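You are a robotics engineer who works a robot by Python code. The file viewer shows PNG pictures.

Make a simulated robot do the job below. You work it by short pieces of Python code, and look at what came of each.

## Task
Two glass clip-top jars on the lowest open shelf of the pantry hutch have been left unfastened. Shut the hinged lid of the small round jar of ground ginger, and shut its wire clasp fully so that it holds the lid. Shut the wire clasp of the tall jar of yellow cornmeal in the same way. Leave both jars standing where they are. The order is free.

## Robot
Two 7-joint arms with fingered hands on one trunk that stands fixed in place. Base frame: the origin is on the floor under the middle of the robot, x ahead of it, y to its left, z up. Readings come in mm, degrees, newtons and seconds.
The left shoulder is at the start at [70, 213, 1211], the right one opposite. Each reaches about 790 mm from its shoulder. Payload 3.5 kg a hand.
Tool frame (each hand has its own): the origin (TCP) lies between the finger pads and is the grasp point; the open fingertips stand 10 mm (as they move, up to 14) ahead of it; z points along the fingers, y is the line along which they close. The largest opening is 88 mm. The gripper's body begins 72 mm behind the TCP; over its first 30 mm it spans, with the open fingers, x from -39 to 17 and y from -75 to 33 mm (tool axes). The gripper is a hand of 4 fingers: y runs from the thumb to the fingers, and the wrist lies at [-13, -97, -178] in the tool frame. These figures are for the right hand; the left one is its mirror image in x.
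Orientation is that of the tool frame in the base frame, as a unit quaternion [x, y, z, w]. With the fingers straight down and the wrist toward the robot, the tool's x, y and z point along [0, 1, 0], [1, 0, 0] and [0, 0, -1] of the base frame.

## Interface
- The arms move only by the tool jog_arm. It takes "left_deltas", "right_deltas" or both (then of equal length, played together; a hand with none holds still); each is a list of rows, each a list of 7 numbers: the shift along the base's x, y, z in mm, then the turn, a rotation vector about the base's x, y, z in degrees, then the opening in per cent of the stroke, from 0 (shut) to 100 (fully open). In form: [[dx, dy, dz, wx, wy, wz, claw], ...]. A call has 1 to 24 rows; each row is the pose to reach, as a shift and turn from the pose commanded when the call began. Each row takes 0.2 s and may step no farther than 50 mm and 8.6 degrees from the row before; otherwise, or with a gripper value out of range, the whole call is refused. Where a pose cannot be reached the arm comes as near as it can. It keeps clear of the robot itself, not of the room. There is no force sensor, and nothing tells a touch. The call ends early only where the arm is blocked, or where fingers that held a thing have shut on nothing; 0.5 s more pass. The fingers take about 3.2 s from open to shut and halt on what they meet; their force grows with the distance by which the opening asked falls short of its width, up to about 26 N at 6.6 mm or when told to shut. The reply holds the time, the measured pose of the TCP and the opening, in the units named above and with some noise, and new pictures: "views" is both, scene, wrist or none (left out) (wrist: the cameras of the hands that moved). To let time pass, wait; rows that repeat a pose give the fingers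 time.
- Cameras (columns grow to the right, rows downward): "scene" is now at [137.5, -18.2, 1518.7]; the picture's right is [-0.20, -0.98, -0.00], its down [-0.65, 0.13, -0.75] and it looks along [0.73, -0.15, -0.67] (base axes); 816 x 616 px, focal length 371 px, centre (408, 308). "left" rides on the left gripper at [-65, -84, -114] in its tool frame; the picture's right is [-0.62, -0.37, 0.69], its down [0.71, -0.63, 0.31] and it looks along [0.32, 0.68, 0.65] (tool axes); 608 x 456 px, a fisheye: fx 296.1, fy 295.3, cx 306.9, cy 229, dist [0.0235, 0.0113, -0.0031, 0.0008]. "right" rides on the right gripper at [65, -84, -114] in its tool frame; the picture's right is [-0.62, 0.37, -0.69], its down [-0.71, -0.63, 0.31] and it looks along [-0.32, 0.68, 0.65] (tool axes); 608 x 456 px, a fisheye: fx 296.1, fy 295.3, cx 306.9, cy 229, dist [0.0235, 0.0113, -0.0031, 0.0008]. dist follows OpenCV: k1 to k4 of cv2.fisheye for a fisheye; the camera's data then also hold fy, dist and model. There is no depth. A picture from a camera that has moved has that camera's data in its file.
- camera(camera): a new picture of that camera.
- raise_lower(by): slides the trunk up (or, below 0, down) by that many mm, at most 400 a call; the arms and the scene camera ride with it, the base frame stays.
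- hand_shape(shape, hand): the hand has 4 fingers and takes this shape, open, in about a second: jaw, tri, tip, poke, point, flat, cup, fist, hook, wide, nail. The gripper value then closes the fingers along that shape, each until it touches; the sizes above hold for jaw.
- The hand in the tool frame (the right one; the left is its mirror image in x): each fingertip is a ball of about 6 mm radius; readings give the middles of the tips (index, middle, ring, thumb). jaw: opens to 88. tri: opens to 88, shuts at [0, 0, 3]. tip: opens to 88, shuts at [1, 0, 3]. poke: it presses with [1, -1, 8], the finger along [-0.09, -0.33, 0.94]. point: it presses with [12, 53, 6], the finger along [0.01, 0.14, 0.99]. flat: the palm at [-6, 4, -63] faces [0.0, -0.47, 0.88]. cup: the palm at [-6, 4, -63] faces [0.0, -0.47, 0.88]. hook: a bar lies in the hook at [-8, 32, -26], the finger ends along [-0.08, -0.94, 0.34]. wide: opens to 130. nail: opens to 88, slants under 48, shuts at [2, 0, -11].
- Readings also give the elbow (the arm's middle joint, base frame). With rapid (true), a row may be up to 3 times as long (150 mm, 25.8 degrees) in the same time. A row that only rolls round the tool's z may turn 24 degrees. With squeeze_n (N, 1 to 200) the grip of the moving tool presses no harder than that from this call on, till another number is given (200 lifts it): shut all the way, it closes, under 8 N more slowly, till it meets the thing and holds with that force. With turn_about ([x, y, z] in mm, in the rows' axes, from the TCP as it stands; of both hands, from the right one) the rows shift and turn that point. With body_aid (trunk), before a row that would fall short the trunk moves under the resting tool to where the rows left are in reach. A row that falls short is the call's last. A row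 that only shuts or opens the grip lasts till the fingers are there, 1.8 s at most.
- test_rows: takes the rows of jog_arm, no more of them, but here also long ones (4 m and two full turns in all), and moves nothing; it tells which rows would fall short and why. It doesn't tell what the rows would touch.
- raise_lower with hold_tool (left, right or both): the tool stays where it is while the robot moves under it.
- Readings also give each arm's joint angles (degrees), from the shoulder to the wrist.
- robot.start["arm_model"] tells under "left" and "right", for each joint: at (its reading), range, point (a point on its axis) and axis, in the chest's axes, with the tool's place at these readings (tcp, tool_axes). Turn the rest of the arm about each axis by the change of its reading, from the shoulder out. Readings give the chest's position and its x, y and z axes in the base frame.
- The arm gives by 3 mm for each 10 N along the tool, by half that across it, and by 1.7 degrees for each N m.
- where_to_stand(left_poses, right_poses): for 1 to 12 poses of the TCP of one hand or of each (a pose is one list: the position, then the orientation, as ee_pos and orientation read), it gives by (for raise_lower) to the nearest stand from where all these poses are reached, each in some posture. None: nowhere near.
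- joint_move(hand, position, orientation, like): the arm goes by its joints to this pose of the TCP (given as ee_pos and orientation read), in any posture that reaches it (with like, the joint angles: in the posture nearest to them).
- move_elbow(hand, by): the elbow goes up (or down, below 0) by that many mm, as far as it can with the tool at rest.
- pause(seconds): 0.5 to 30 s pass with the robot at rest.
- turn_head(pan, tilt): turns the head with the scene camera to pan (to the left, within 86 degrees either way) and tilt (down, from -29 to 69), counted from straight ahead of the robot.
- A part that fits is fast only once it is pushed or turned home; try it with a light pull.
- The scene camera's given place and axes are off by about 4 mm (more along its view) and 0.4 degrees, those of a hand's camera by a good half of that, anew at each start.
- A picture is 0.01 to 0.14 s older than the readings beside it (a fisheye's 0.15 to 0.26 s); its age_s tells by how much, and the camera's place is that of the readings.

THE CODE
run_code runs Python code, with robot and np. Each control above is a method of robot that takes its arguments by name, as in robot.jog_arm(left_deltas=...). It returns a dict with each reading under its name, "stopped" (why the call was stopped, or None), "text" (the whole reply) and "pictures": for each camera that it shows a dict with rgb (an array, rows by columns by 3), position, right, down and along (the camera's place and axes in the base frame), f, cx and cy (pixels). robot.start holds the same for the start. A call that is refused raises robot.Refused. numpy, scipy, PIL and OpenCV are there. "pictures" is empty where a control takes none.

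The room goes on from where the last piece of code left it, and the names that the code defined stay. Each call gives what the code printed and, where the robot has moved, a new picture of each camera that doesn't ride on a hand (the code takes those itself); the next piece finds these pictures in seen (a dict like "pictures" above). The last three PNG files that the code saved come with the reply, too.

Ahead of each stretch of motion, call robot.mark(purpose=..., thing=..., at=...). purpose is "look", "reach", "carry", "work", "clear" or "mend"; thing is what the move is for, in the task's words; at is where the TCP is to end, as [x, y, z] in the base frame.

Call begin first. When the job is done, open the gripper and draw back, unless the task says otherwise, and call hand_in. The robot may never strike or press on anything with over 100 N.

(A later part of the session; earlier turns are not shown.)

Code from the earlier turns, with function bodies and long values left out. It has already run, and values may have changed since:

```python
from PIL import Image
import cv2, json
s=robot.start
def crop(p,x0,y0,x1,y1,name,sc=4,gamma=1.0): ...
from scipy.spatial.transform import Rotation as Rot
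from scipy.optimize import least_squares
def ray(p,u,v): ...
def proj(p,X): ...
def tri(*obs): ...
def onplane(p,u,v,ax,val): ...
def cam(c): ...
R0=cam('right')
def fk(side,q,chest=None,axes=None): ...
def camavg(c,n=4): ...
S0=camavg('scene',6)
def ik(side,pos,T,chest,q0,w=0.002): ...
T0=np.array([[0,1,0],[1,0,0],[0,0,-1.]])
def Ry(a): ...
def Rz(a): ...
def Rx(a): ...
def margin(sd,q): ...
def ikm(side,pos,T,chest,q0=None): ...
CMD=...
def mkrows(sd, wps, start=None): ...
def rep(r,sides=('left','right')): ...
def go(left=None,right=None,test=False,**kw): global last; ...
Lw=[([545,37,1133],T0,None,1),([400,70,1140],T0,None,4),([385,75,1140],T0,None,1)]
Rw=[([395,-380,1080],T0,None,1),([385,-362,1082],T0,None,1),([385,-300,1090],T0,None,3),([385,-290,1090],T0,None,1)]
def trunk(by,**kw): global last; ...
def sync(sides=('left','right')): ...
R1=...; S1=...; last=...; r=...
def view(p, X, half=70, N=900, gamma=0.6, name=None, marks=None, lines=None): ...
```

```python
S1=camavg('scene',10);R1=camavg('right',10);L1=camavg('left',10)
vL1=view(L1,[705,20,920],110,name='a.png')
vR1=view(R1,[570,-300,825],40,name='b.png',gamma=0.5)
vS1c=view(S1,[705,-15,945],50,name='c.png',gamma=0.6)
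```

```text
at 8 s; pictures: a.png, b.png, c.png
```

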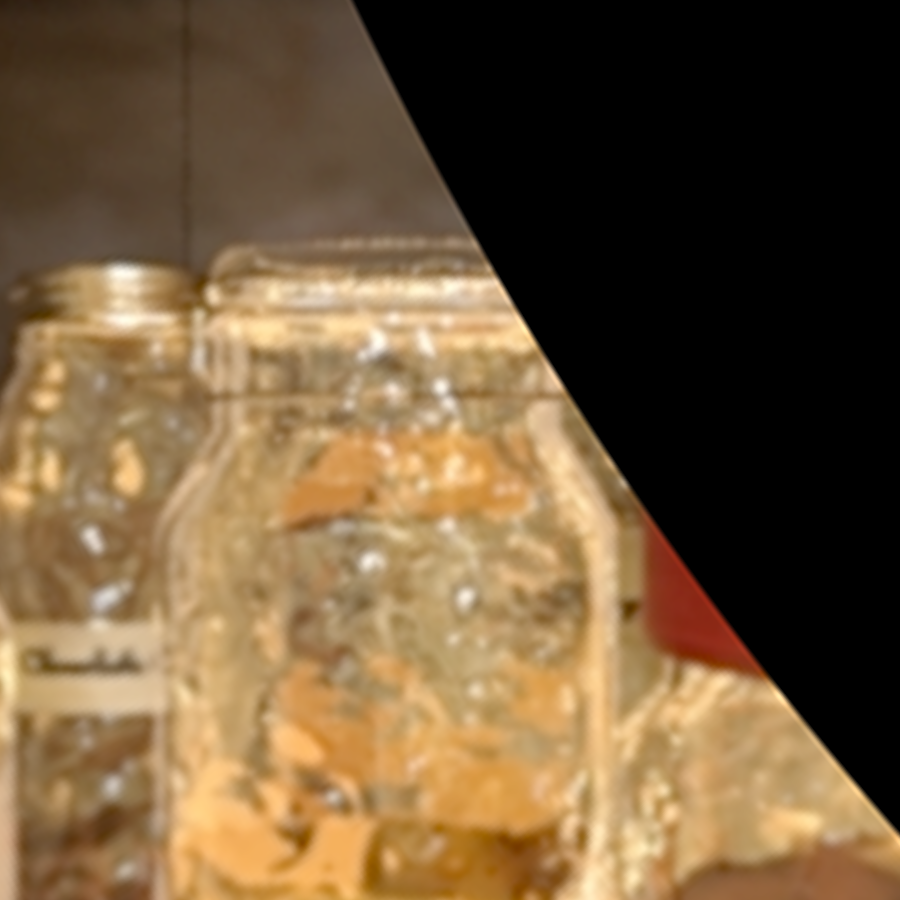

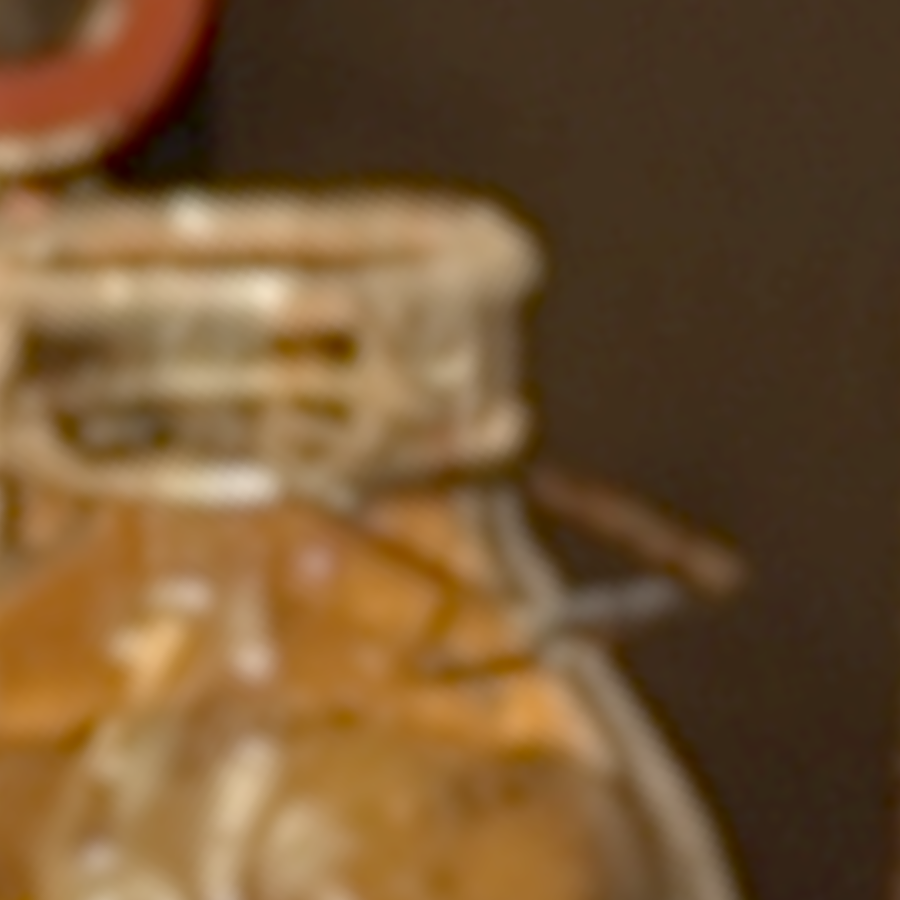

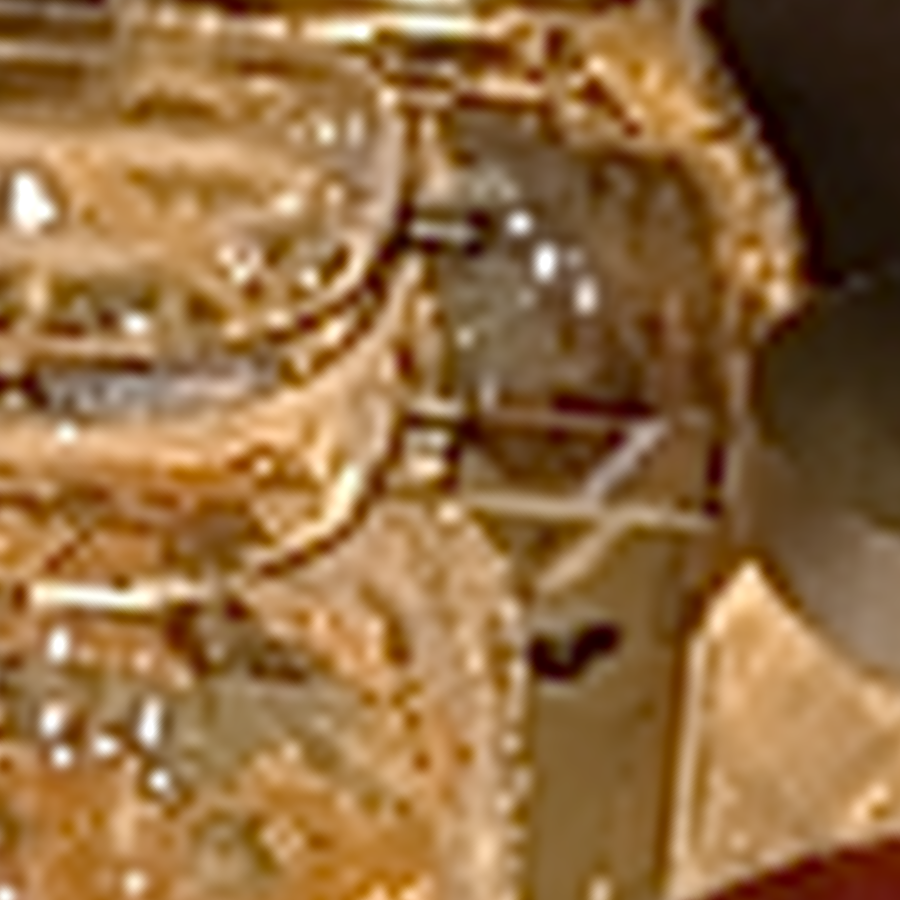

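```python
vR1=view(R1,[604,-287,835],80);vS1=view(S1,[604,-287,835],80);vS1c=view(S1,[705,42,920],90);vS1d=view(S1,[705,-15,945],50)
print('mouth',tri((vR1,448,425),(vS1,445,412),(S0,485,380.3),(R0,199,167)))
print('lid',tri((vR1,299,238),(vS1,203,137),(R0,222.5,131)))
print('clasp end R',tri((vR1,733,607),(vS1,780,630)))
print('clasp end L',tri((vR1,620,630),(vS1,715,700)))
print('clasp hinge R',tri((vR1,612,548),(vS1,612,520)))
print('lid hinge',tri((vR1,340,395),(vS1,290,325)))
print('corn lid',tri((vL1,385,290),(vS1c,492,210)))
print('corn neck',tri((vL1,385,397),(vS1c,490,345)))
print('corn bottom front',tri((S1,312,405),(S0,340,406)))
for n,u,v in[('tongue',480,230),('hinge',425,450),('end',718,468)]:
    for x in (695,715): print(n,onplane(vS1d,u,v,0,x))
print('red knob',tri((S0,400,372),(R0,128,29),(S1,392,323)))
print('big knob',tri((S1,171,305),(L1,66,147)))
print('steel lid',tri((S1,385,287),(R0,205,20)))
print('corner',tri((S0,507,450),(S1,546,457),(R1,326,199)))
crop(S1,200,230,580,490,'a.png',3,0.55)
```

```text
mouth (array([ 608.9, -288.3,  839.9]), [1.2, 0.4, 1.8, 2.0])
lid (array([ 664.9, -269. ,  872.7]), [1.3, 1.6, 0.5])
clasp end R (array([ 549.7, -320.7,  817.2]), [1.0, 1.0])
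clasp end L (array([ 538.7, -299.6,  817.5]), [1.5, 1.5])
clasp hinge R (array([ 590.3, -312.9,  818.8]), [0.1, 0.1])
lid hinge (array([ 643.6, -274.7,  842. ]), [1.6, 1.6])
corn lid (array([731.4,  36.9, 961.2]), [0.5, 0.5])
corn neck (array([726.8,  36.7, 933.3]), [0.5, 0.5])
corn bottom front (array([673.5,  44.2, 739.9]), [1.3, 1.3])
tongue [695.  -18.3 975.8]
tongue [715.  -18.3 967.3]
hinge [695.  -12.3 949.7]
hinge [715.  -12.1 940.3]
end [695.  -44.4 947.6]
end [715.  -45.3 938.2]
red knob (array([589.1, -92. , 941. ]), [1.1, 2.4, 2.4])
big knob (array([641.3, 202.2, 976.6]), [0.2, 0.2])
steel lid (array([ 737.9, -102.4,  932.2]), [1.8, 1.8])
corner (array([ 485.4, -303.4,  739.3]), [7.6, 4.4, 11.3])
at 8 s; pictures: a.png
```

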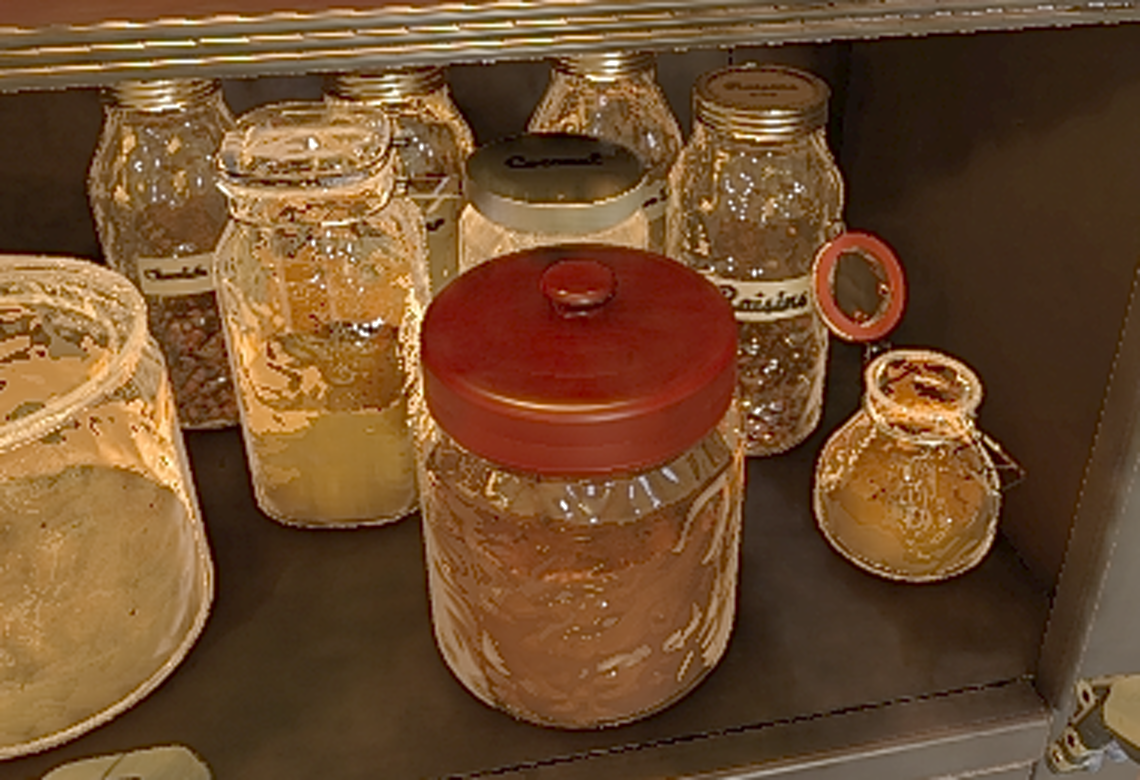

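```python
def circ(c,r,n=40,a=(1,0,0),b=(0,1,0)):
    t=np.linspace(0,2*np.pi,n);return np.array(c,float)+r*(np.outer(np.cos(t),a)+np.outer(np.sin(t),b))
def fitcyl(obs,x0):
    # obs: (pic,u,v) silhouette points of a vertical cylinder
    def f(x):
        o=[]
        for p,u,v in obs:
            P,d=ray(p,u,v);d2=d[:2]/np.linalg.norm(d[:2]);w=x[:2]-P[:2]
            o.append(abs(w[0]*d2[1]-w[1]*d2[0])-x[2])
        return o
    r=least_squares(f,x0);return r.x,r.fun
vA=view(R0,[700,-230,850],170,name='a.png');vB=view(R1,[700,-230,850],170,name='b.png');vC=view(S1,[700,-230,850],170,name='c.png')
print('mid shelf underside edge',[onplane(S1,u,v,0,495) for u,v in[(598,236),(300,254),(5,272)]])
print('mid shelf top edge',[onplane(S1,u,v,0,495) for u,v in[(602,220),(300,238),(5,255)]])
print(tri((S1,602,220),(S0,547,331),(R0,299,97)),tri((S1,598,236),(S0,543,339),(R0,283,112)))
```

```text
mid shelf underside edge [array([ 495. , -311.5, 1083.9]), array([ 495. ,   12.4, 1086.8]), array([ 495. ,  252.3, 1088.7])]
mid shelf top edge [array([ 495. , -311.5, 1102. ]), array([ 495. ,   10.3, 1102.5]), array([ 495. ,  245.9, 1103.3])]
(array([ 496.3, -312.5, 1102.4]), [0.7, 1.3, 0.9]) (array([ 497.8, -312.7, 1083.9]), [1.1, 0.5, 0.9])
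at 8 s; pictures: a.png, b.png, c.png
```

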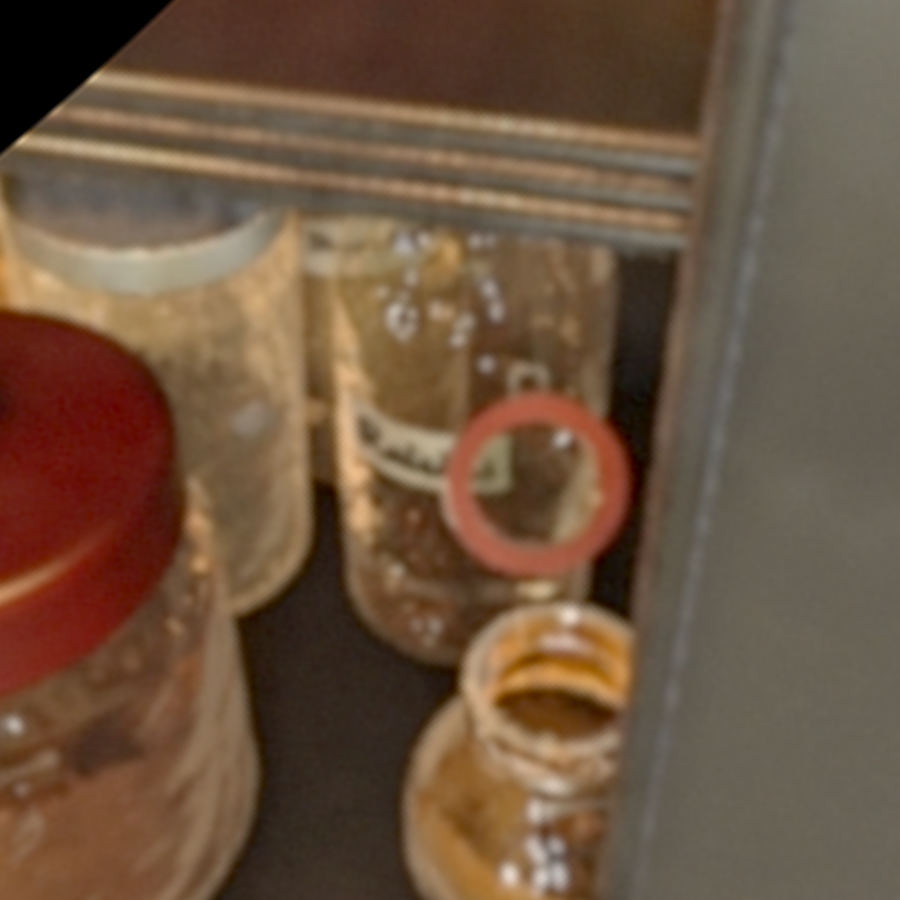

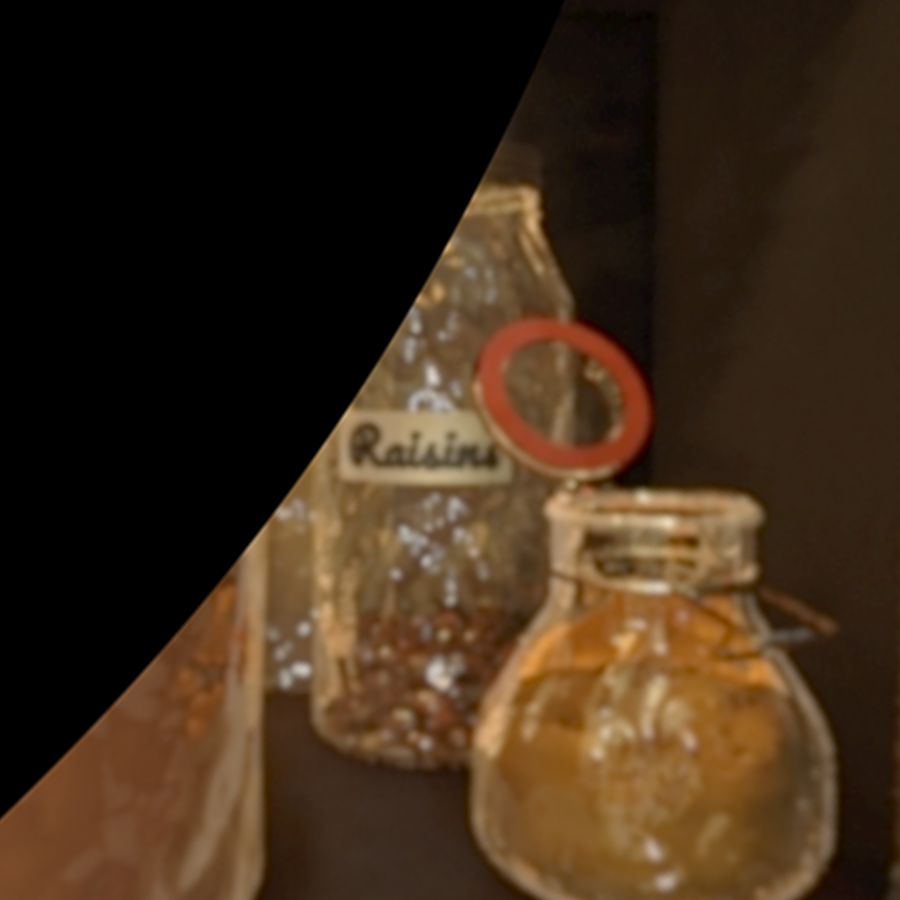

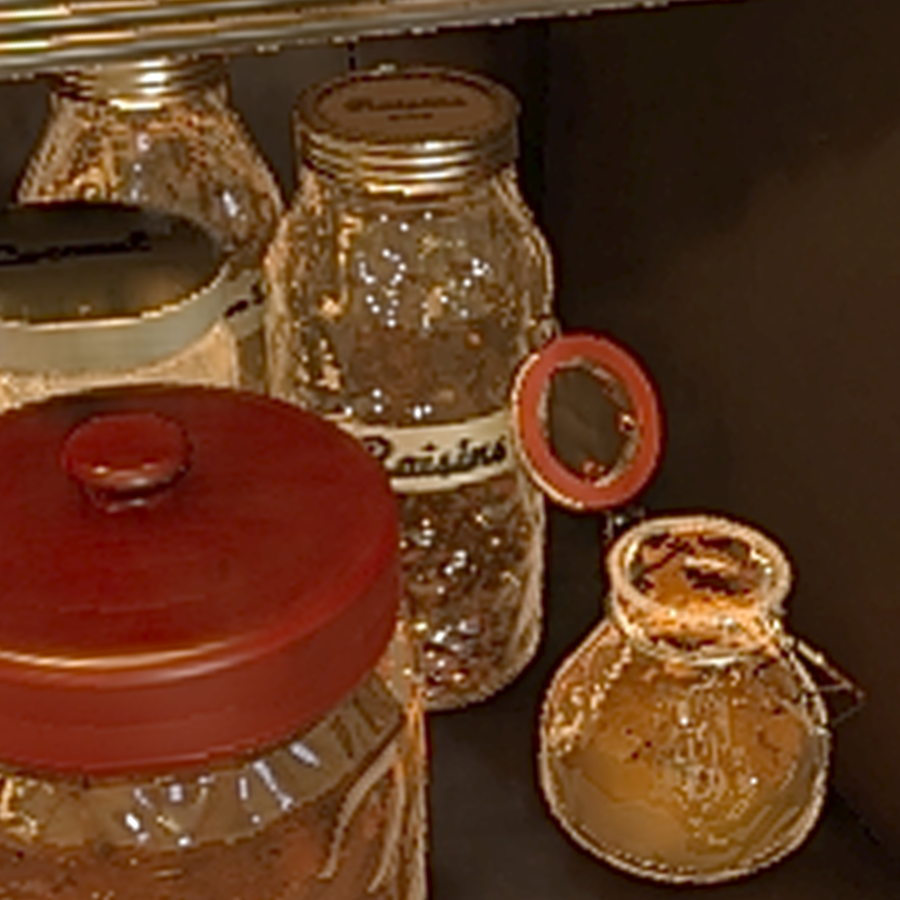

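```python
print('raisins',fitcyl([(vA,334,400),(vA,612,330),(vB,313,600),(vB,574,330),(vC,267,330),(vC,553,290),(vC,545,600)],[750,-235,55]))
print('ginger',fitcyl([(vA,404,820),(vB,472,780),(vB,837,780),(vC,540,745),(vC,830,750),(S0,457.5,401),(S0,503.3,403)],[609,-288,53]))
print('ginger neck',fitcyl([(vA,462,680),(vB,546,508),(vB,765,508),(vC,609,575),(vC,793,575),(S0,470.5,379),(S0,499.5,382)],[609,-288,32]))
print('red',fitcyl([(vA,260,790),(vB,264,750),(vC,428,750),(S1,341,400),(S0,361,400),(S0,439.5,400)],[590,-92,85]))
print('coconut',fitcyl([(vA,303,400),(vC,245,380),(S1,353,310)],[738,-102,55]))
print('tongue',tri((vA,527,367),(vC,543,322)))
print('lid top',tri((vA,532,392),(vC,566,333),(vB,540,319)))
print('lid c',tri((vA,540,485),(vC,590,423),(vB,565,394)))
print('lid hinge',tri((vA,540,590),(vC,622,520),(vB,585,487)))
print('back corner',fitcyl([(vB,657,200),(vC,548,100),(vB,657,300)],[900,-380,0.1]))
print('stile rear edge',[onplane(S1,u,v,0,490) for u,v in[(546,457),(600,240)]],'front',[onplane(S1,u,v,1,-312) for u,v in[(553,470),(632,220),(688,0)]])
print('big',fitcyl([(S1,270,425),(S1,132,420),(S0,311,425),(S0,210,420),(L1,250,152)],[641,202,105]))
```

```text
raisins (array([ 739.2, -228.3,   54.3]), array([-0.6,  0.1,  0.1, -1.2,  0.4,  0.2,  1. ]))
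ginger (array([ 607.7, -288. ,   52.6]), array([-0.6,  0.6, -0.7,  0.7,  0.3, -0.8,  0.5]))
ginger neck (array([ 605.9, -287.9,   31.4]), array([-0.5,  0.3, -0.7,  0.4,  0.2, -0.2,  0.5]))
red (array([589.6, -92.3,  82.8]), array([-0.1,  0.1,  0.1,  1.1, -1.1, -0.2]))
coconut (array([ 727.9, -100.5,   57.4]), array([-0.,  0.,  0.]))
tongue (array([ 685.7, -260.2,  906. ]), [0.4, 0.4])
lid top (array([ 680.5, -264.1,  900.3]), [1.0, 3.9, 3.2])
lid c (array([ 665.3, -270. ,  872.1]), [0.3, 1.2, 1.2])
lid hinge (array([ 644.9, -274.6,  841.7]), [0.5, 1.3, 1.6])
back corner (array([ -889.5, -5796.9,  5700.1]), array([-0., -0., -0.]))
stile rear edge [array([ 490. , -312.9,  730.6]), array([ 490. , -311.2, 1080.9])] front [array([ 467.7, -312. ,  728.4]), array([ 454.4, -312. , 1112.5]), array([ 461.5, -312. , 1285.2])]
big (array([1218.2,  461.5,  188.6]), array([-3.2,  0.4,  1.3, -0.4,  2. ]))
at 8 s; pictures: none, as the robot has not moved
```

```python
robot.mark(purpose="reach",thing="hinged lid of the ginger jar",at=[660,-285,870])
r=robot.hand_shape(shape='point',hand='right');last=r;rep(r,['right'])
R2=camavg('right',3);S2=camavg('scene',3)
Image.fromarray(cv2.resize((255*(R2['rgb']/255.)**.7).astype(np.uint8),None,fx=2,fy=2,interpolation=cv2.INTER_CUBIC)).save('a.png')
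crop(S2,520,410,780,590,'b.png',4,0.6)
```

```text
t 9.5 stopped: None chest [1.9, -1.2, 880.3]
right [384.0, -288.4, 761.5] err [ 0.5 -1.7 -0.2] [ 0.2 -0.  -0. ] w 0.0 q [161.9, -16.7, -46.2, 143.5, -45.0, 2.0, -22.5] elb [179.2, -148.8, 1147.3] 
  tips [[12.1, 57.2, -1.7], [-8.5, -6.3, -44.5], [-20.8, -7.3, -48.5], [16.1, 26.9, -22.4]]
at 10 s; pictures: scene, a.png, b.png
```

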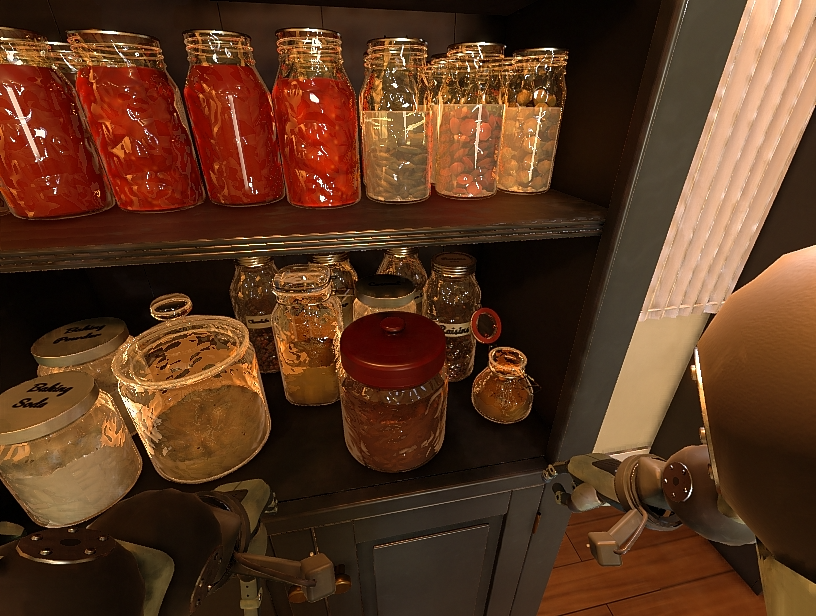

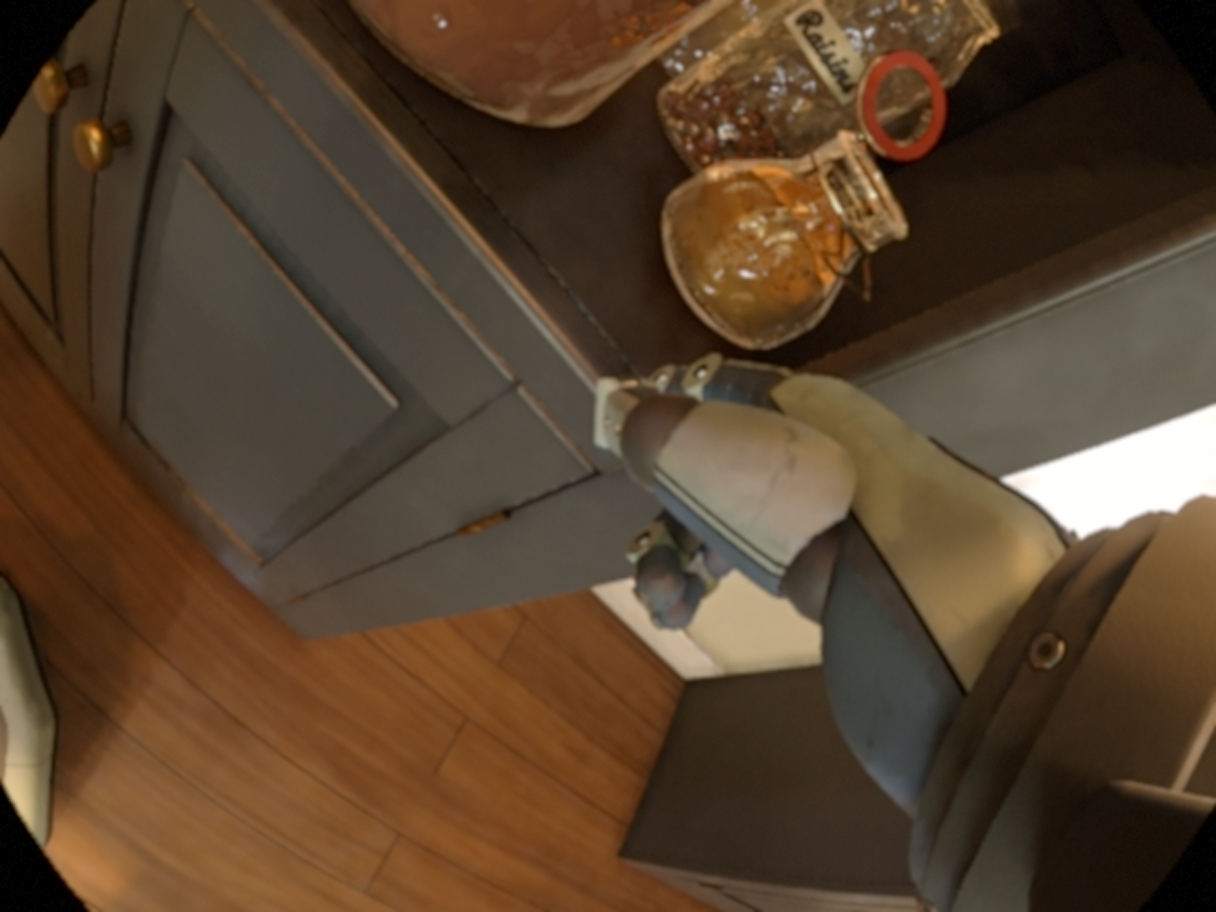

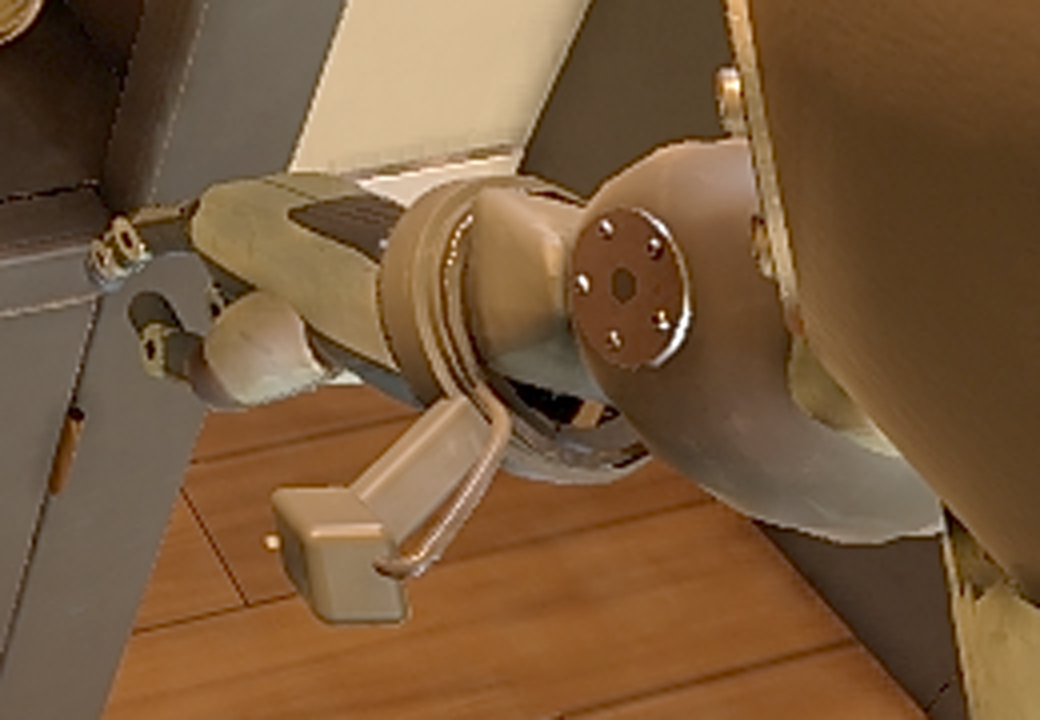

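```python
r=robot.hand_shape(shape='nail',hand='right');last=r;rep(r,['right'])
R2=camavg('right',3);S2=camavg('scene',3)
Image.fromarray(cv2.resize((255*(R2['rgb']/255.)**.7).astype(np.uint8),None,fx=2,fy=2,interpolation=cv2.INTER_CUBIC)).save('a.png')
crop(S2,520,410,780,590,'b.png',4,0.6)
def sd_box(P,lo,hi):
    lo=np.array(lo);hi=np.array(hi);d=np.maximum(lo-P,P-hi);return np.linalg.norm(np.maximum(d,0),axis=-1)+np.minimum(d.max(-1),0)
def sd_cyl(P,c,r,z0,z1):
    d=np.stack([np.hypot(P[...,0]-c[0],P[...,1]-c[1])-r,np.maximum(z0-P[...,2],P[...,2]-z1)],-1);return np.linalg.norm(np.maximum(d,0),axis=-1)+np.minimum(d.max(-1),0)
OBS={'shelf':lambda P:sd_box(P,[462,-400,0],[950,480,741]),'upper':lambda P:sd_box(P,[494,-400,1080],[950,480,1104]),'stile':lambda P:sd_box(P,[460,-390,0],[492,-311,2000]),
 'wall':lambda P:sd_box(P,[460,-390,0],[950,-362,2000]),'red':lambda P:np.minimum(sd_cyl(P,[590,-92],84,740,920),sd_cyl(P,[590,-92],18,740,946)),'raisin':lambda P:sd_cyl(P,[739.2,-228.3],54.3,740,975),
 'coco':lambda P:sd_cyl(P,[730,-101],56,740,938),'big':lambda P:np.minimum(sd_cyl(P,[641,202],110,740,940),sd_cyl(P,[641,202],30,740,990)),
 'corn':lambda P:np.minimum(sd_box(P,[673,-19,740],[785,93,915]),sd_cyl(P,[729,37],48,740,975)),'ginger':lambda P:np.minimum(sd_cyl(P,[607.5,-288],52,740,795),sd_cyl(P,[607.5,-288],32,740,842))}
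def hand_sph(side,tips):
    m=1 if side=='right' else -1
    S=[(-13,-97,-178,36),(-13,-80,-155,34),(-13,-61,-130,35),(-12,-45,-108,30),(-22,-20,-90,18),(0,-20,-90,18),(-24,5,-75,15),(3,5,-75,15),(-26,28,-55,12),(6,28,-55,12),(3,-25,-65,16),(65,-88,-120,22),(35,-72,-125,16)]
    S=[(m*a,b,c,d) for a,b,c,d in S]
    S+=[(m*-9,15,-24,8),(m*-23,15,-26,8)]
    for t in tips:S.append((*t,7))
    return np.array(S,float)
def clear(side,p,R,tips=None,elbow=None,skip=()):
    S=hand_sph(side,tips if tips is not None else last[side+'_fingertips']);P=S[:,:3]@R.T+p;rad=S[:,3]
    if elbow is not None:
        F=np.array([P[0]+(np.array(elbow)-P[0])*t for t in np.linspace(.08,1,12)]);P=np.r_[P,F];rad=np.r_[rad,np.linspace(38,52,12)]
    o={}
    for k,f in OBS.items():
        if k in skip:continue
        d=f(P)-rad;i=int(d.argmin());o[k]=(round(float(d[i])),i)
    return {k:v for k,v in sorted(o.items(),key=lambda x:x[1])[:4]}
def check(side,wps,tips=None,start=None,q=None,step=1):
    c=start or CMD[side];rows,_=mkrows(side,wps,start);chs=np.array(last['chest position'])
    q=np.array(last[side+'_joint angles']) if q is None else q
    for i,rw in enumerate(rows):
        p=c['p']+rw[:3];R=Rot.from_rotvec(rw[3:6],degrees=True).as_matrix()@c['R']
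        q,e=ik(side,p,R,chs,q,w=0.01)
        if i%step==0 or i==len(rows)-1: print(i,p,'q',q.round(),round(e,1),clear(side,p,R,tips,fk(side,q,chs)[2][3]))
    return q
sync()
tipE=np.array([4,30,-3.]);tipsE=[tipE,[0,-30,-3]]
Rl=Rz(-15)@Ry(-20)@T0
Rm=Rz(-6)@Ry(-10)@T0
W=[(np.array([445,-262,820])-Rm@tipE,Rm,80,3),(np.array([520,-248,880])-Rl@tipE,Rl,62,4),(np.array([610,-285,888])-Rl@tipE,Rl,50,4),(np.array([685,-312,885])-Rl@tipE,Rl,50,3)]
check('right',W,tipsE);r=go(right=W,test=True)
```

```text
t 10.4 stopped: None chest [1.9, -1.2, 880.3]
right [384.0, -288.4, 761.5] err [ 0.5 -1.7 -0.2] [ 0.2 -0.  -0. ] w 82.5 q [161.9, -16.7, -46.2, 143.4, -45.0, 2.0, -22.5] elb [179.2, -148.8, 1147.3] 
  tips [[0.8, 49.1, 1.5], [-7.0, -3.4, -39.8], [-20.3, -6.3, -47.2], [1.7, -47.0, 2.2]]
0 [ 394.6 -279.9  778.3] q [163. -20. -45. 143. -45.   4. -17.] 0.0 {'stile': (30, 8), 'shelf': (49, 15), 'wall': (57, 8), 'ginger': (124, 15)}
1 [ 405.1 -271.4  795.1] q [166. -23. -42. 143. -44.   5. -12.] 0.0 {'stile': (25, 8), 'shelf': (59, 15), 'wall': (60, 8), 'ginger': (115, 15)}
2 [ 415.7 -262.9  811.8] q [170. -23. -38. 142. -40.   7.  -7.] 3.6 {'stile': (23, 8), 'wall': (65, 8), 'shelf': (74, 15), 'ginger': (108, 15)}
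3 [ 435.  -258.4  825.6] q [170. -23. -35. 139. -37.   8.  -2.] 8.7 {'stile': (16, 8), 'wall': (65, 8), 'shelf': (87, 15), 'ginger': (96, 15)}
4 [ 454.2 -253.9  839.4] q [170. -23. -32. 136. -34.   9.   3.] 13.0 {'stile': (17, 8), 'wall': (68, 8), 'ginger': (88, 15), 'shelf': (94, 16)}
5 [ 473.5 -249.4  853.1] q [170. -23. -28. 132. -29.   9.   9.] 16.2 {'stile': (22, 8), 'wall': (73, 8), 'ginger': (76, 15), 'red': (90, 9)}
6 [ 492.7 -244.8  866.9] q [170. -23. -24. 128. -23.   9.  15.] 18.0 {'stile': (27, 8), 'ginger': (68, 15), 'wall': (78, 8), 'red': (78, 9)}
7 [ 515.2 -254.1  868.9] q [170. -23. -21. 125. -16.   7.  18.] 1.3 {'stile': (24, 6), 'ginger': (50, 15), 'wall': (69, 8), 'red': (76, 9)}
8 [ 537.7 -263.3  870.9] q [166. -21. -22. 120. -15.   6.  18.] 0.0 {'stile': (21, 6), 'ginger': (38, 15), 'wall': (60, 8), 'red': (73, 11)}
9 [ 560.2 -272.6  872.9] q [163. -19. -23. 115. -15.   4.  17.] 0.0 {'stile': (15, 4), 'ginger': (37, 15), 'wall': (50, 8), 'red': (60, 11)}
10 [ 582.7 -281.8  874.9] q [159. -16. -24. 109. -15.   3.  17.] 0.0 {'stile': (8, 2), 'ginger': (27, 16), 'wall': (41, 8), 'red': (50, 11)}
11 [ 607.7 -290.8  873.9] q [155. -14. -25. 103. -14.   1.  17.] 0.0 {'stile': (2, 2), 'ginger': (17, 16), 'wall': (32, 8), 'red': (40, 11)}
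12 [ 632.7 -299.8  872.9] q [150. -12. -25.  96. -14.  -1.  17.] 0.0 {'stile': (1, 1), 'ginger': (16, 16), 'wall': (23, 8), 'upper': (33, 17)}
13 [ 657.7 -308.8  871.9] q [146.  -9. -26.  88. -13.  -4.  18.] 0.0 {'stile': (-3, 0), 'wall': (14, 8), 'ginger': (15, 16), 'upper': (24, 18)}
right hand would fall short: row 2, 3, 4, 5, 6, 7, 8, 9, 10 (row 2: the arm would meet the robot's body; short by 20.0 mm and 4.0 degrees; another posture of the arm reaches the last pose; with body_aid the robot looks for a place from which the rows are in reach)
right fingertips at the last pose, as now bent (base frame): [[702.0, -320.0, 886.0], [638.0, -311.0, 907.0], [631.0, -323.0, 913.0], [615.0, -297.0, 853.0]]
at 10 s; pictures: scene, a.png, b.png
```

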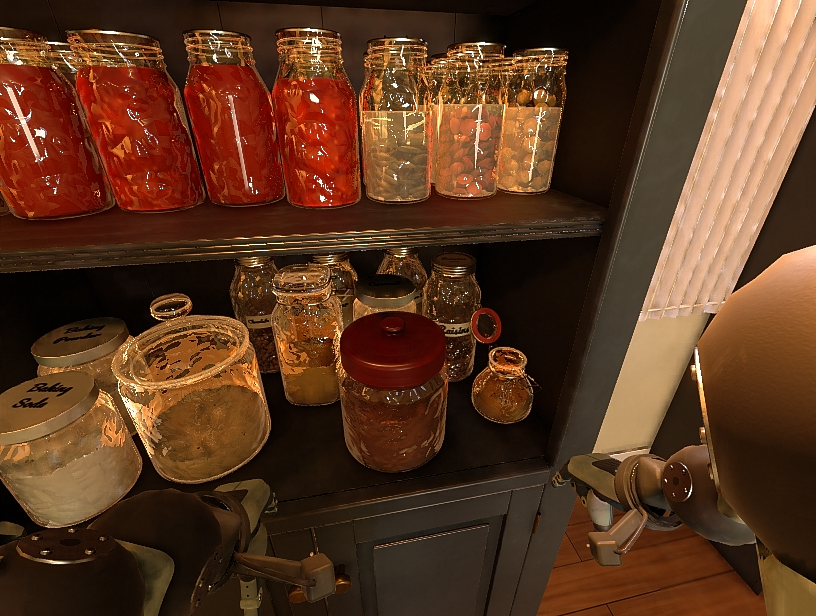

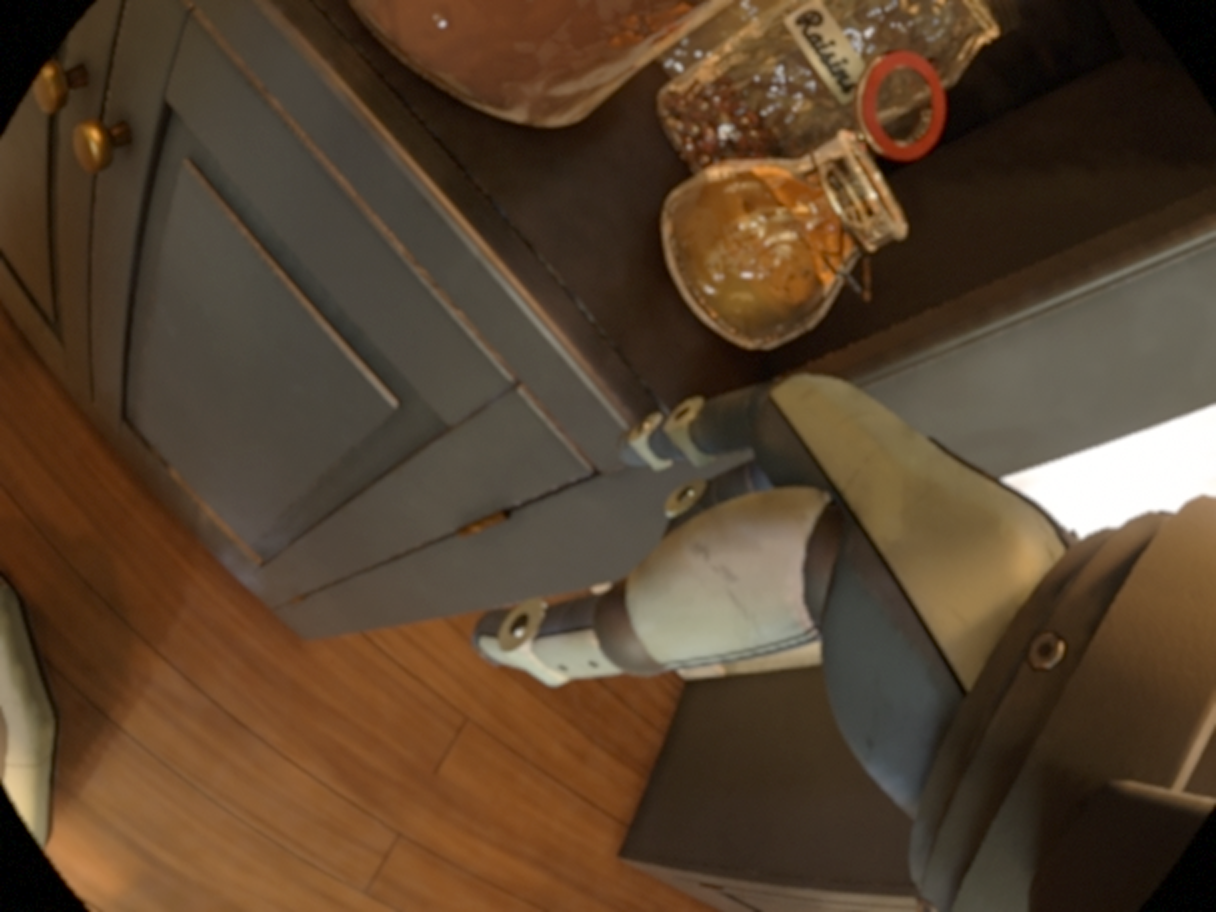

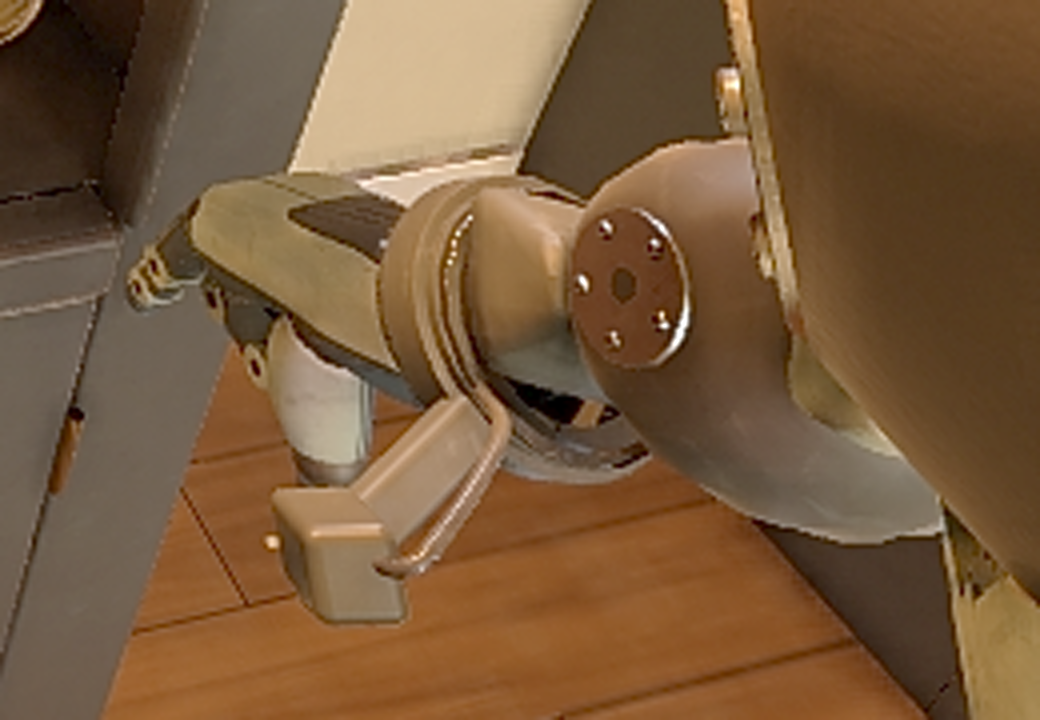

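```python
THS=np.array([[0,0,1],[0,-1,0],[1,0,0.]])
def wp(tip,R,g,n,t=None):
    t=tipE if t is None else t
    return (np.array(tip,float)-R@t,R,g,n)
Rl=Rz(-21)@Ry(-20)@T0
W=[wp([460,-262,800],Rz(-3)@Ry(-10)@T0,80,3),wp([540,-258,858],Rz(-8)@Ry(-24)@T0,62,4),wp([610,-285,888],Rz(-16)@Ry(-24)@T0,50,4),wp([685,-312,885],Rl,50,3)]
q=check('right',W,tipsE);r=go(right=W,test=True)
for dz in (0,60,120):
    c=np.array(last['chest position'])+[0,0,dz]
    for nm,tip,R,t in[('lid end',[598,-292,858],Rz(-16)@Ry(-20)@T0,tipE),('clasp0',[535,-310,806],Rz(-8)@Ry(12)@THS,np.array([1,49,1.5])),('clasp1',[570,-301,853],Rz(0)@Ry(12)@THS,np.array([1,49,1.5]))]:
        p=np.array(tip)-R@t
        q1,e=ik('right',p,R,c,q,0.01);q2,e2=ikm('right',p,R,c,q)
        print(dz,nm,q1.round(),round(e,1),fk('right',q1,c)[2][3],'|',q2.round(),round(e2,1),fk('right',q2,c)[2][3],clear('right',p,R))
```

```text
0 [ 399.6 -280.4  771.6] q [162. -19. -44. 142. -45.   5. -18.] 0.0 {'stile': (24, 8), 'shelf': (41, 15), 'wall': (54, 8), 'ginger': (119, 15)}
1 [ 415.2 -272.5  781.7] q [162. -21. -42. 141. -45.   8. -14.] 0.0 {'stile': (15, 8), 'shelf': (43, 15), 'wall': (55, 8), 'ginger': (105, 15)}
2 [ 430.8 -264.5  791.8] q [163. -23. -40. 141. -44.  12. -10.] 0.0 {'stile': (11, 8), 'shelf': (52, 15), 'wall': (60, 8), 'ginger': (91, 15)}
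3 [ 451.5 -262.9  804.6] q [164. -23. -37. 138. -40.  14.  -5.] 0.0 {'stile': (9, 8), 'wall': (60, 8), 'shelf': (65, 16), 'ginger': (74, 15)}
4 [ 472.2 -261.4  817.4] q [164. -23. -34. 136. -37.  17.  -1.] 0.0 {'stile': (11, 8), 'ginger': (61, 15), 'wall': (62, 8), 'shelf': (66, 16)}
5 [ 492.8 -259.9  830.3] q [164. -23. -31. 133. -32.  19.   3.] 0.0 {'stile': (13, 8), 'ginger': (53, 15), 'wall': (64, 8), 'shelf': (75, 16)}
6 [ 513.5 -258.3  843.1] q [164. -23. -28. 130. -28.  21.   8.] 0.0 {'stile': (18, 6), 'ginger': (38, 15), 'wall': (65, 8), 'red': (80, 9)}
7 [ 531.1 -264.1  850.6] q [163. -23. -28. 126. -25.  18.  12.] 0.0 {'stile': (14, 6), 'ginger': (26, 15), 'wall': (60, 8), 'red': (80, 9)}
8 [ 548.6 -270.   858.1] q [161. -23. -28. 121. -22.  16.  16.] 0.0 {'stile': (13, 4), 'ginger': (24, 15), 'wall': (54, 8), 'red': (72, 11)}
9 [ 566.2 -275.8  865.6] q [159. -23. -28. 117. -20.  13.  19.] 0.0 {'stile': (13, 4), 'ginger': (32, 15), 'wall': (48, 8), 'red': (57, 11)}
10 [ 583.7 -281.6  873.1] q [157. -22. -28. 112. -18.   9.  22.] 0.0 {'stile': (12, 2), 'ginger': (23, 16), 'wall': (42, 8), 'red': (45, 11)}
11 [ 608.6 -289.8  872.7] q [152. -20. -29. 104. -16.   5.  24.] 0.0 {'stile': (8, 2), 'ginger': (15, 16), 'red': (31, 11), 'wall': (34, 8)}
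12 [ 633.4 -297.9  872.3] q [148. -18. -30.  96. -14.  -0.  26.] 0.0 {'stile': (12, 1), 'ginger': (15, 16), 'red': (23, 11), 'wall': (26, 8)}
13 [ 658.2 -306.   871.9] q [144. -16. -30.  88. -13.  -6.  28.] 0.0 {'stile': (15, 0), 'ginger': (15, 16), 'wall': (17, 8), 'red': (22, 11)}
every row is in reach
right fingertips at the last pose, as now bent (base frame): [[702.0, -322.0, 886.0], [639.0, -306.0, 907.0], [630.0, -318.0, 913.0], [617.0, -290.0, 853.0]]
0 lid end [155. -20. -28. 114. -19.   9.  19.] 0.0 [ 208.3 -122.8 1126.3] | [162.   0.  -7. 114.   7.   8.   8.] 0.0 [ 186.7 -217.5 1152.8] {'stile': (3, 3), 'ginger': (11, 15), 'wall': (35, 8), 'red': (51, 11)}
0 clasp0 [137. -23.  15. 122.  71.  15. 159.] 0.0 [ 272.9  -90.6 1057.4] | [135. -18.  19. 121.  78.  16. 158.] 0.0 [ 283.8 -113.1 1058.5] {'stile': (17, 9), 'ginger': (19, 15), 'shelf': (38, 8), 'red': (39, 18)}
0 clasp1 [147. -23.  10. 122.  57.  21. 147.] 0.0 [ 239.8  -92.9 1091. ] | [143. -10.  20. 120.  72.  25. 143.] 0.0 [ 262.  -150.7 1096.8] {'ginger': (6, 15), 'stile': (23, 8), 'red': (24, 18), 'wall': (54, 15)}
60 lid end [148. -20. -27. 117. -16.  19.  21.] 0.0 [ 239.9 -123.7 1165.8] | [153.  -6. -13. 117.  -0.  19.  13.] 0.0 [ 227.5 -186.2 1189.7] {'stile': (3, 3), 'ginger': (11, 15), 'wall': (35, 8), 'red': (51, 11)}
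60 clasp0 [123. -23.  13. 117.  78.  17. 167.] 0.0 [ 309.5  -91.4 1063.6] | [122. -21.  15. 117.  81.  18. 166.] 0.0 [ 314.  -100.6 1063.5] {'stile': (17, 9), 'ginger': (19, 15), 'shelf': (38, 8), 'red': (39, 18)}
60 clasp1 [134. -23.  10. 119.  66.  24. 156.] 0.0 [ 283.2  -92.9 1106.4] | [132. -15.  17. 118.  76.  28. 154.] 0.0 [ 298.4 -130.5 1109. ] {'ginger': (6, 15), 'stile': (23, 8), 'red': (24, 18), 'wall': (54, 15)}
120 lid end [139. -19. -25. 117. -12.  29.  24.] 0.0 [ 273.9 -125.8 1196.2] | [143.  -6. -12. 117.   2.  28.  16.] 0.0 [ 266.3 -189.  1220.4] {'stile': (3, 3), 'ginger': (11, 15), 'wall': (35, 8), 'red': (51, 11)}
120 clasp0 [109. -23.  10. 110.  83.  19. 171.] 0.0 [ 332.1  -92.8 1064.2] | [109. -23.  10. 110.  83.  20. 171.] 0.0 [ 332.7  -94.2 1064.1] {'stile': (17, 9), 'ginger': (19, 15), 'shelf': (38, 8), 'red': (39, 18)}
120 clasp1 [120. -23.   8. 114.  73.  27. 164.] 0.0 [ 316.4  -93.7 1111.5] | [119. -18.  13. 113.  79.  30. 162.] 0.0 [ 325.8 -116.7 1112.4] {'ginger': (6, 15), 'stile': (23, 8), 'red': (24, 18), 'wall': (54, 15)}
at 10 s; pictures: scene
```

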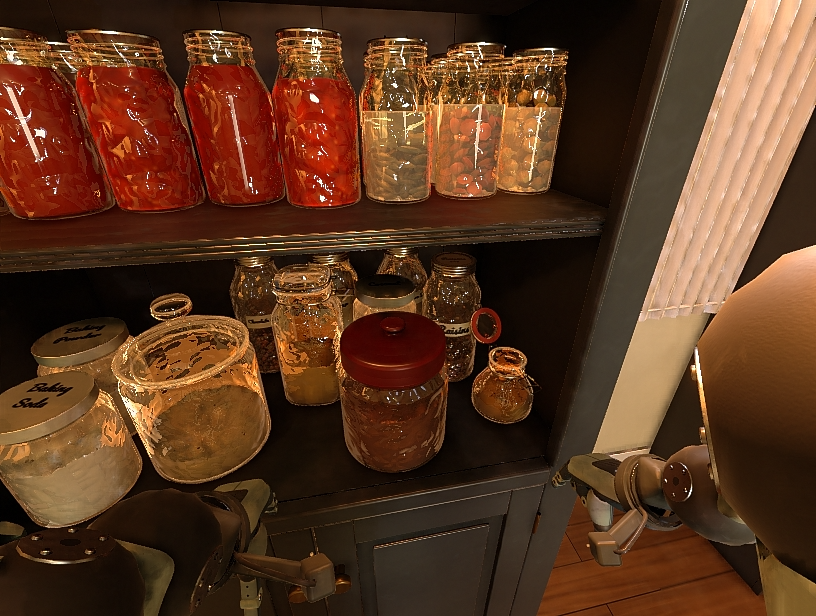

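```python
W=[wp([455,-258,800],Rz(-3)@Ry(-10)@T0,80,3),wp([540,-255,858],Rz(-8)@Ry(-24)@T0,56,4),wp([560,-262,872],Rz(-11)@Ry(-24)@T0,50,1)]
r=go(right=W,test=True)
if r['text'].startswith('every row'):
    robot.mark(purpose="reach",thing="hinged lid of the ginger jar",at=[660,-285,870])
    r=go(right=W)
    R3=camavg('right',6)
    Image.fromarray(cv2.resize((255*(R3['rgb']/255.)**.7).astype(np.uint8),None,fx=2,fy=2,interpolation=cv2.INTER_CUBIC)).save('a.png')
    vR3=view(R3,[600,-287,845],80,name='b.png')
```

```text
every row is in reach
right fingertips at the last pose, as now bent (base frame): [[578.0, -269.0, 874.0], [512.0, -264.0, 891.0], [505.0, -277.0, 897.0], [492.0, -252.0, 835.0]]
t 13.4 stopped: None chest [2.1, -1.1, 880.5]
right [532.9, -261.4, 855.8] err [-0.6 -0.5 -1.3] [-0.5 -0.1  0. ] w 43.7 q [168.7, -12.8, -14.9, 126.4, -8.7, 16.6, 9.7] elb [154.2, -155.8, 1160.0] 
  tips [[0.8, 28.0, -11.6], [-6.5, -3.5, -38.9], [-20.8, -6.2, -45.6], [1.2, -28.3, -12.1]]
at 13 s; pictures: scene, a.png, b.png
```

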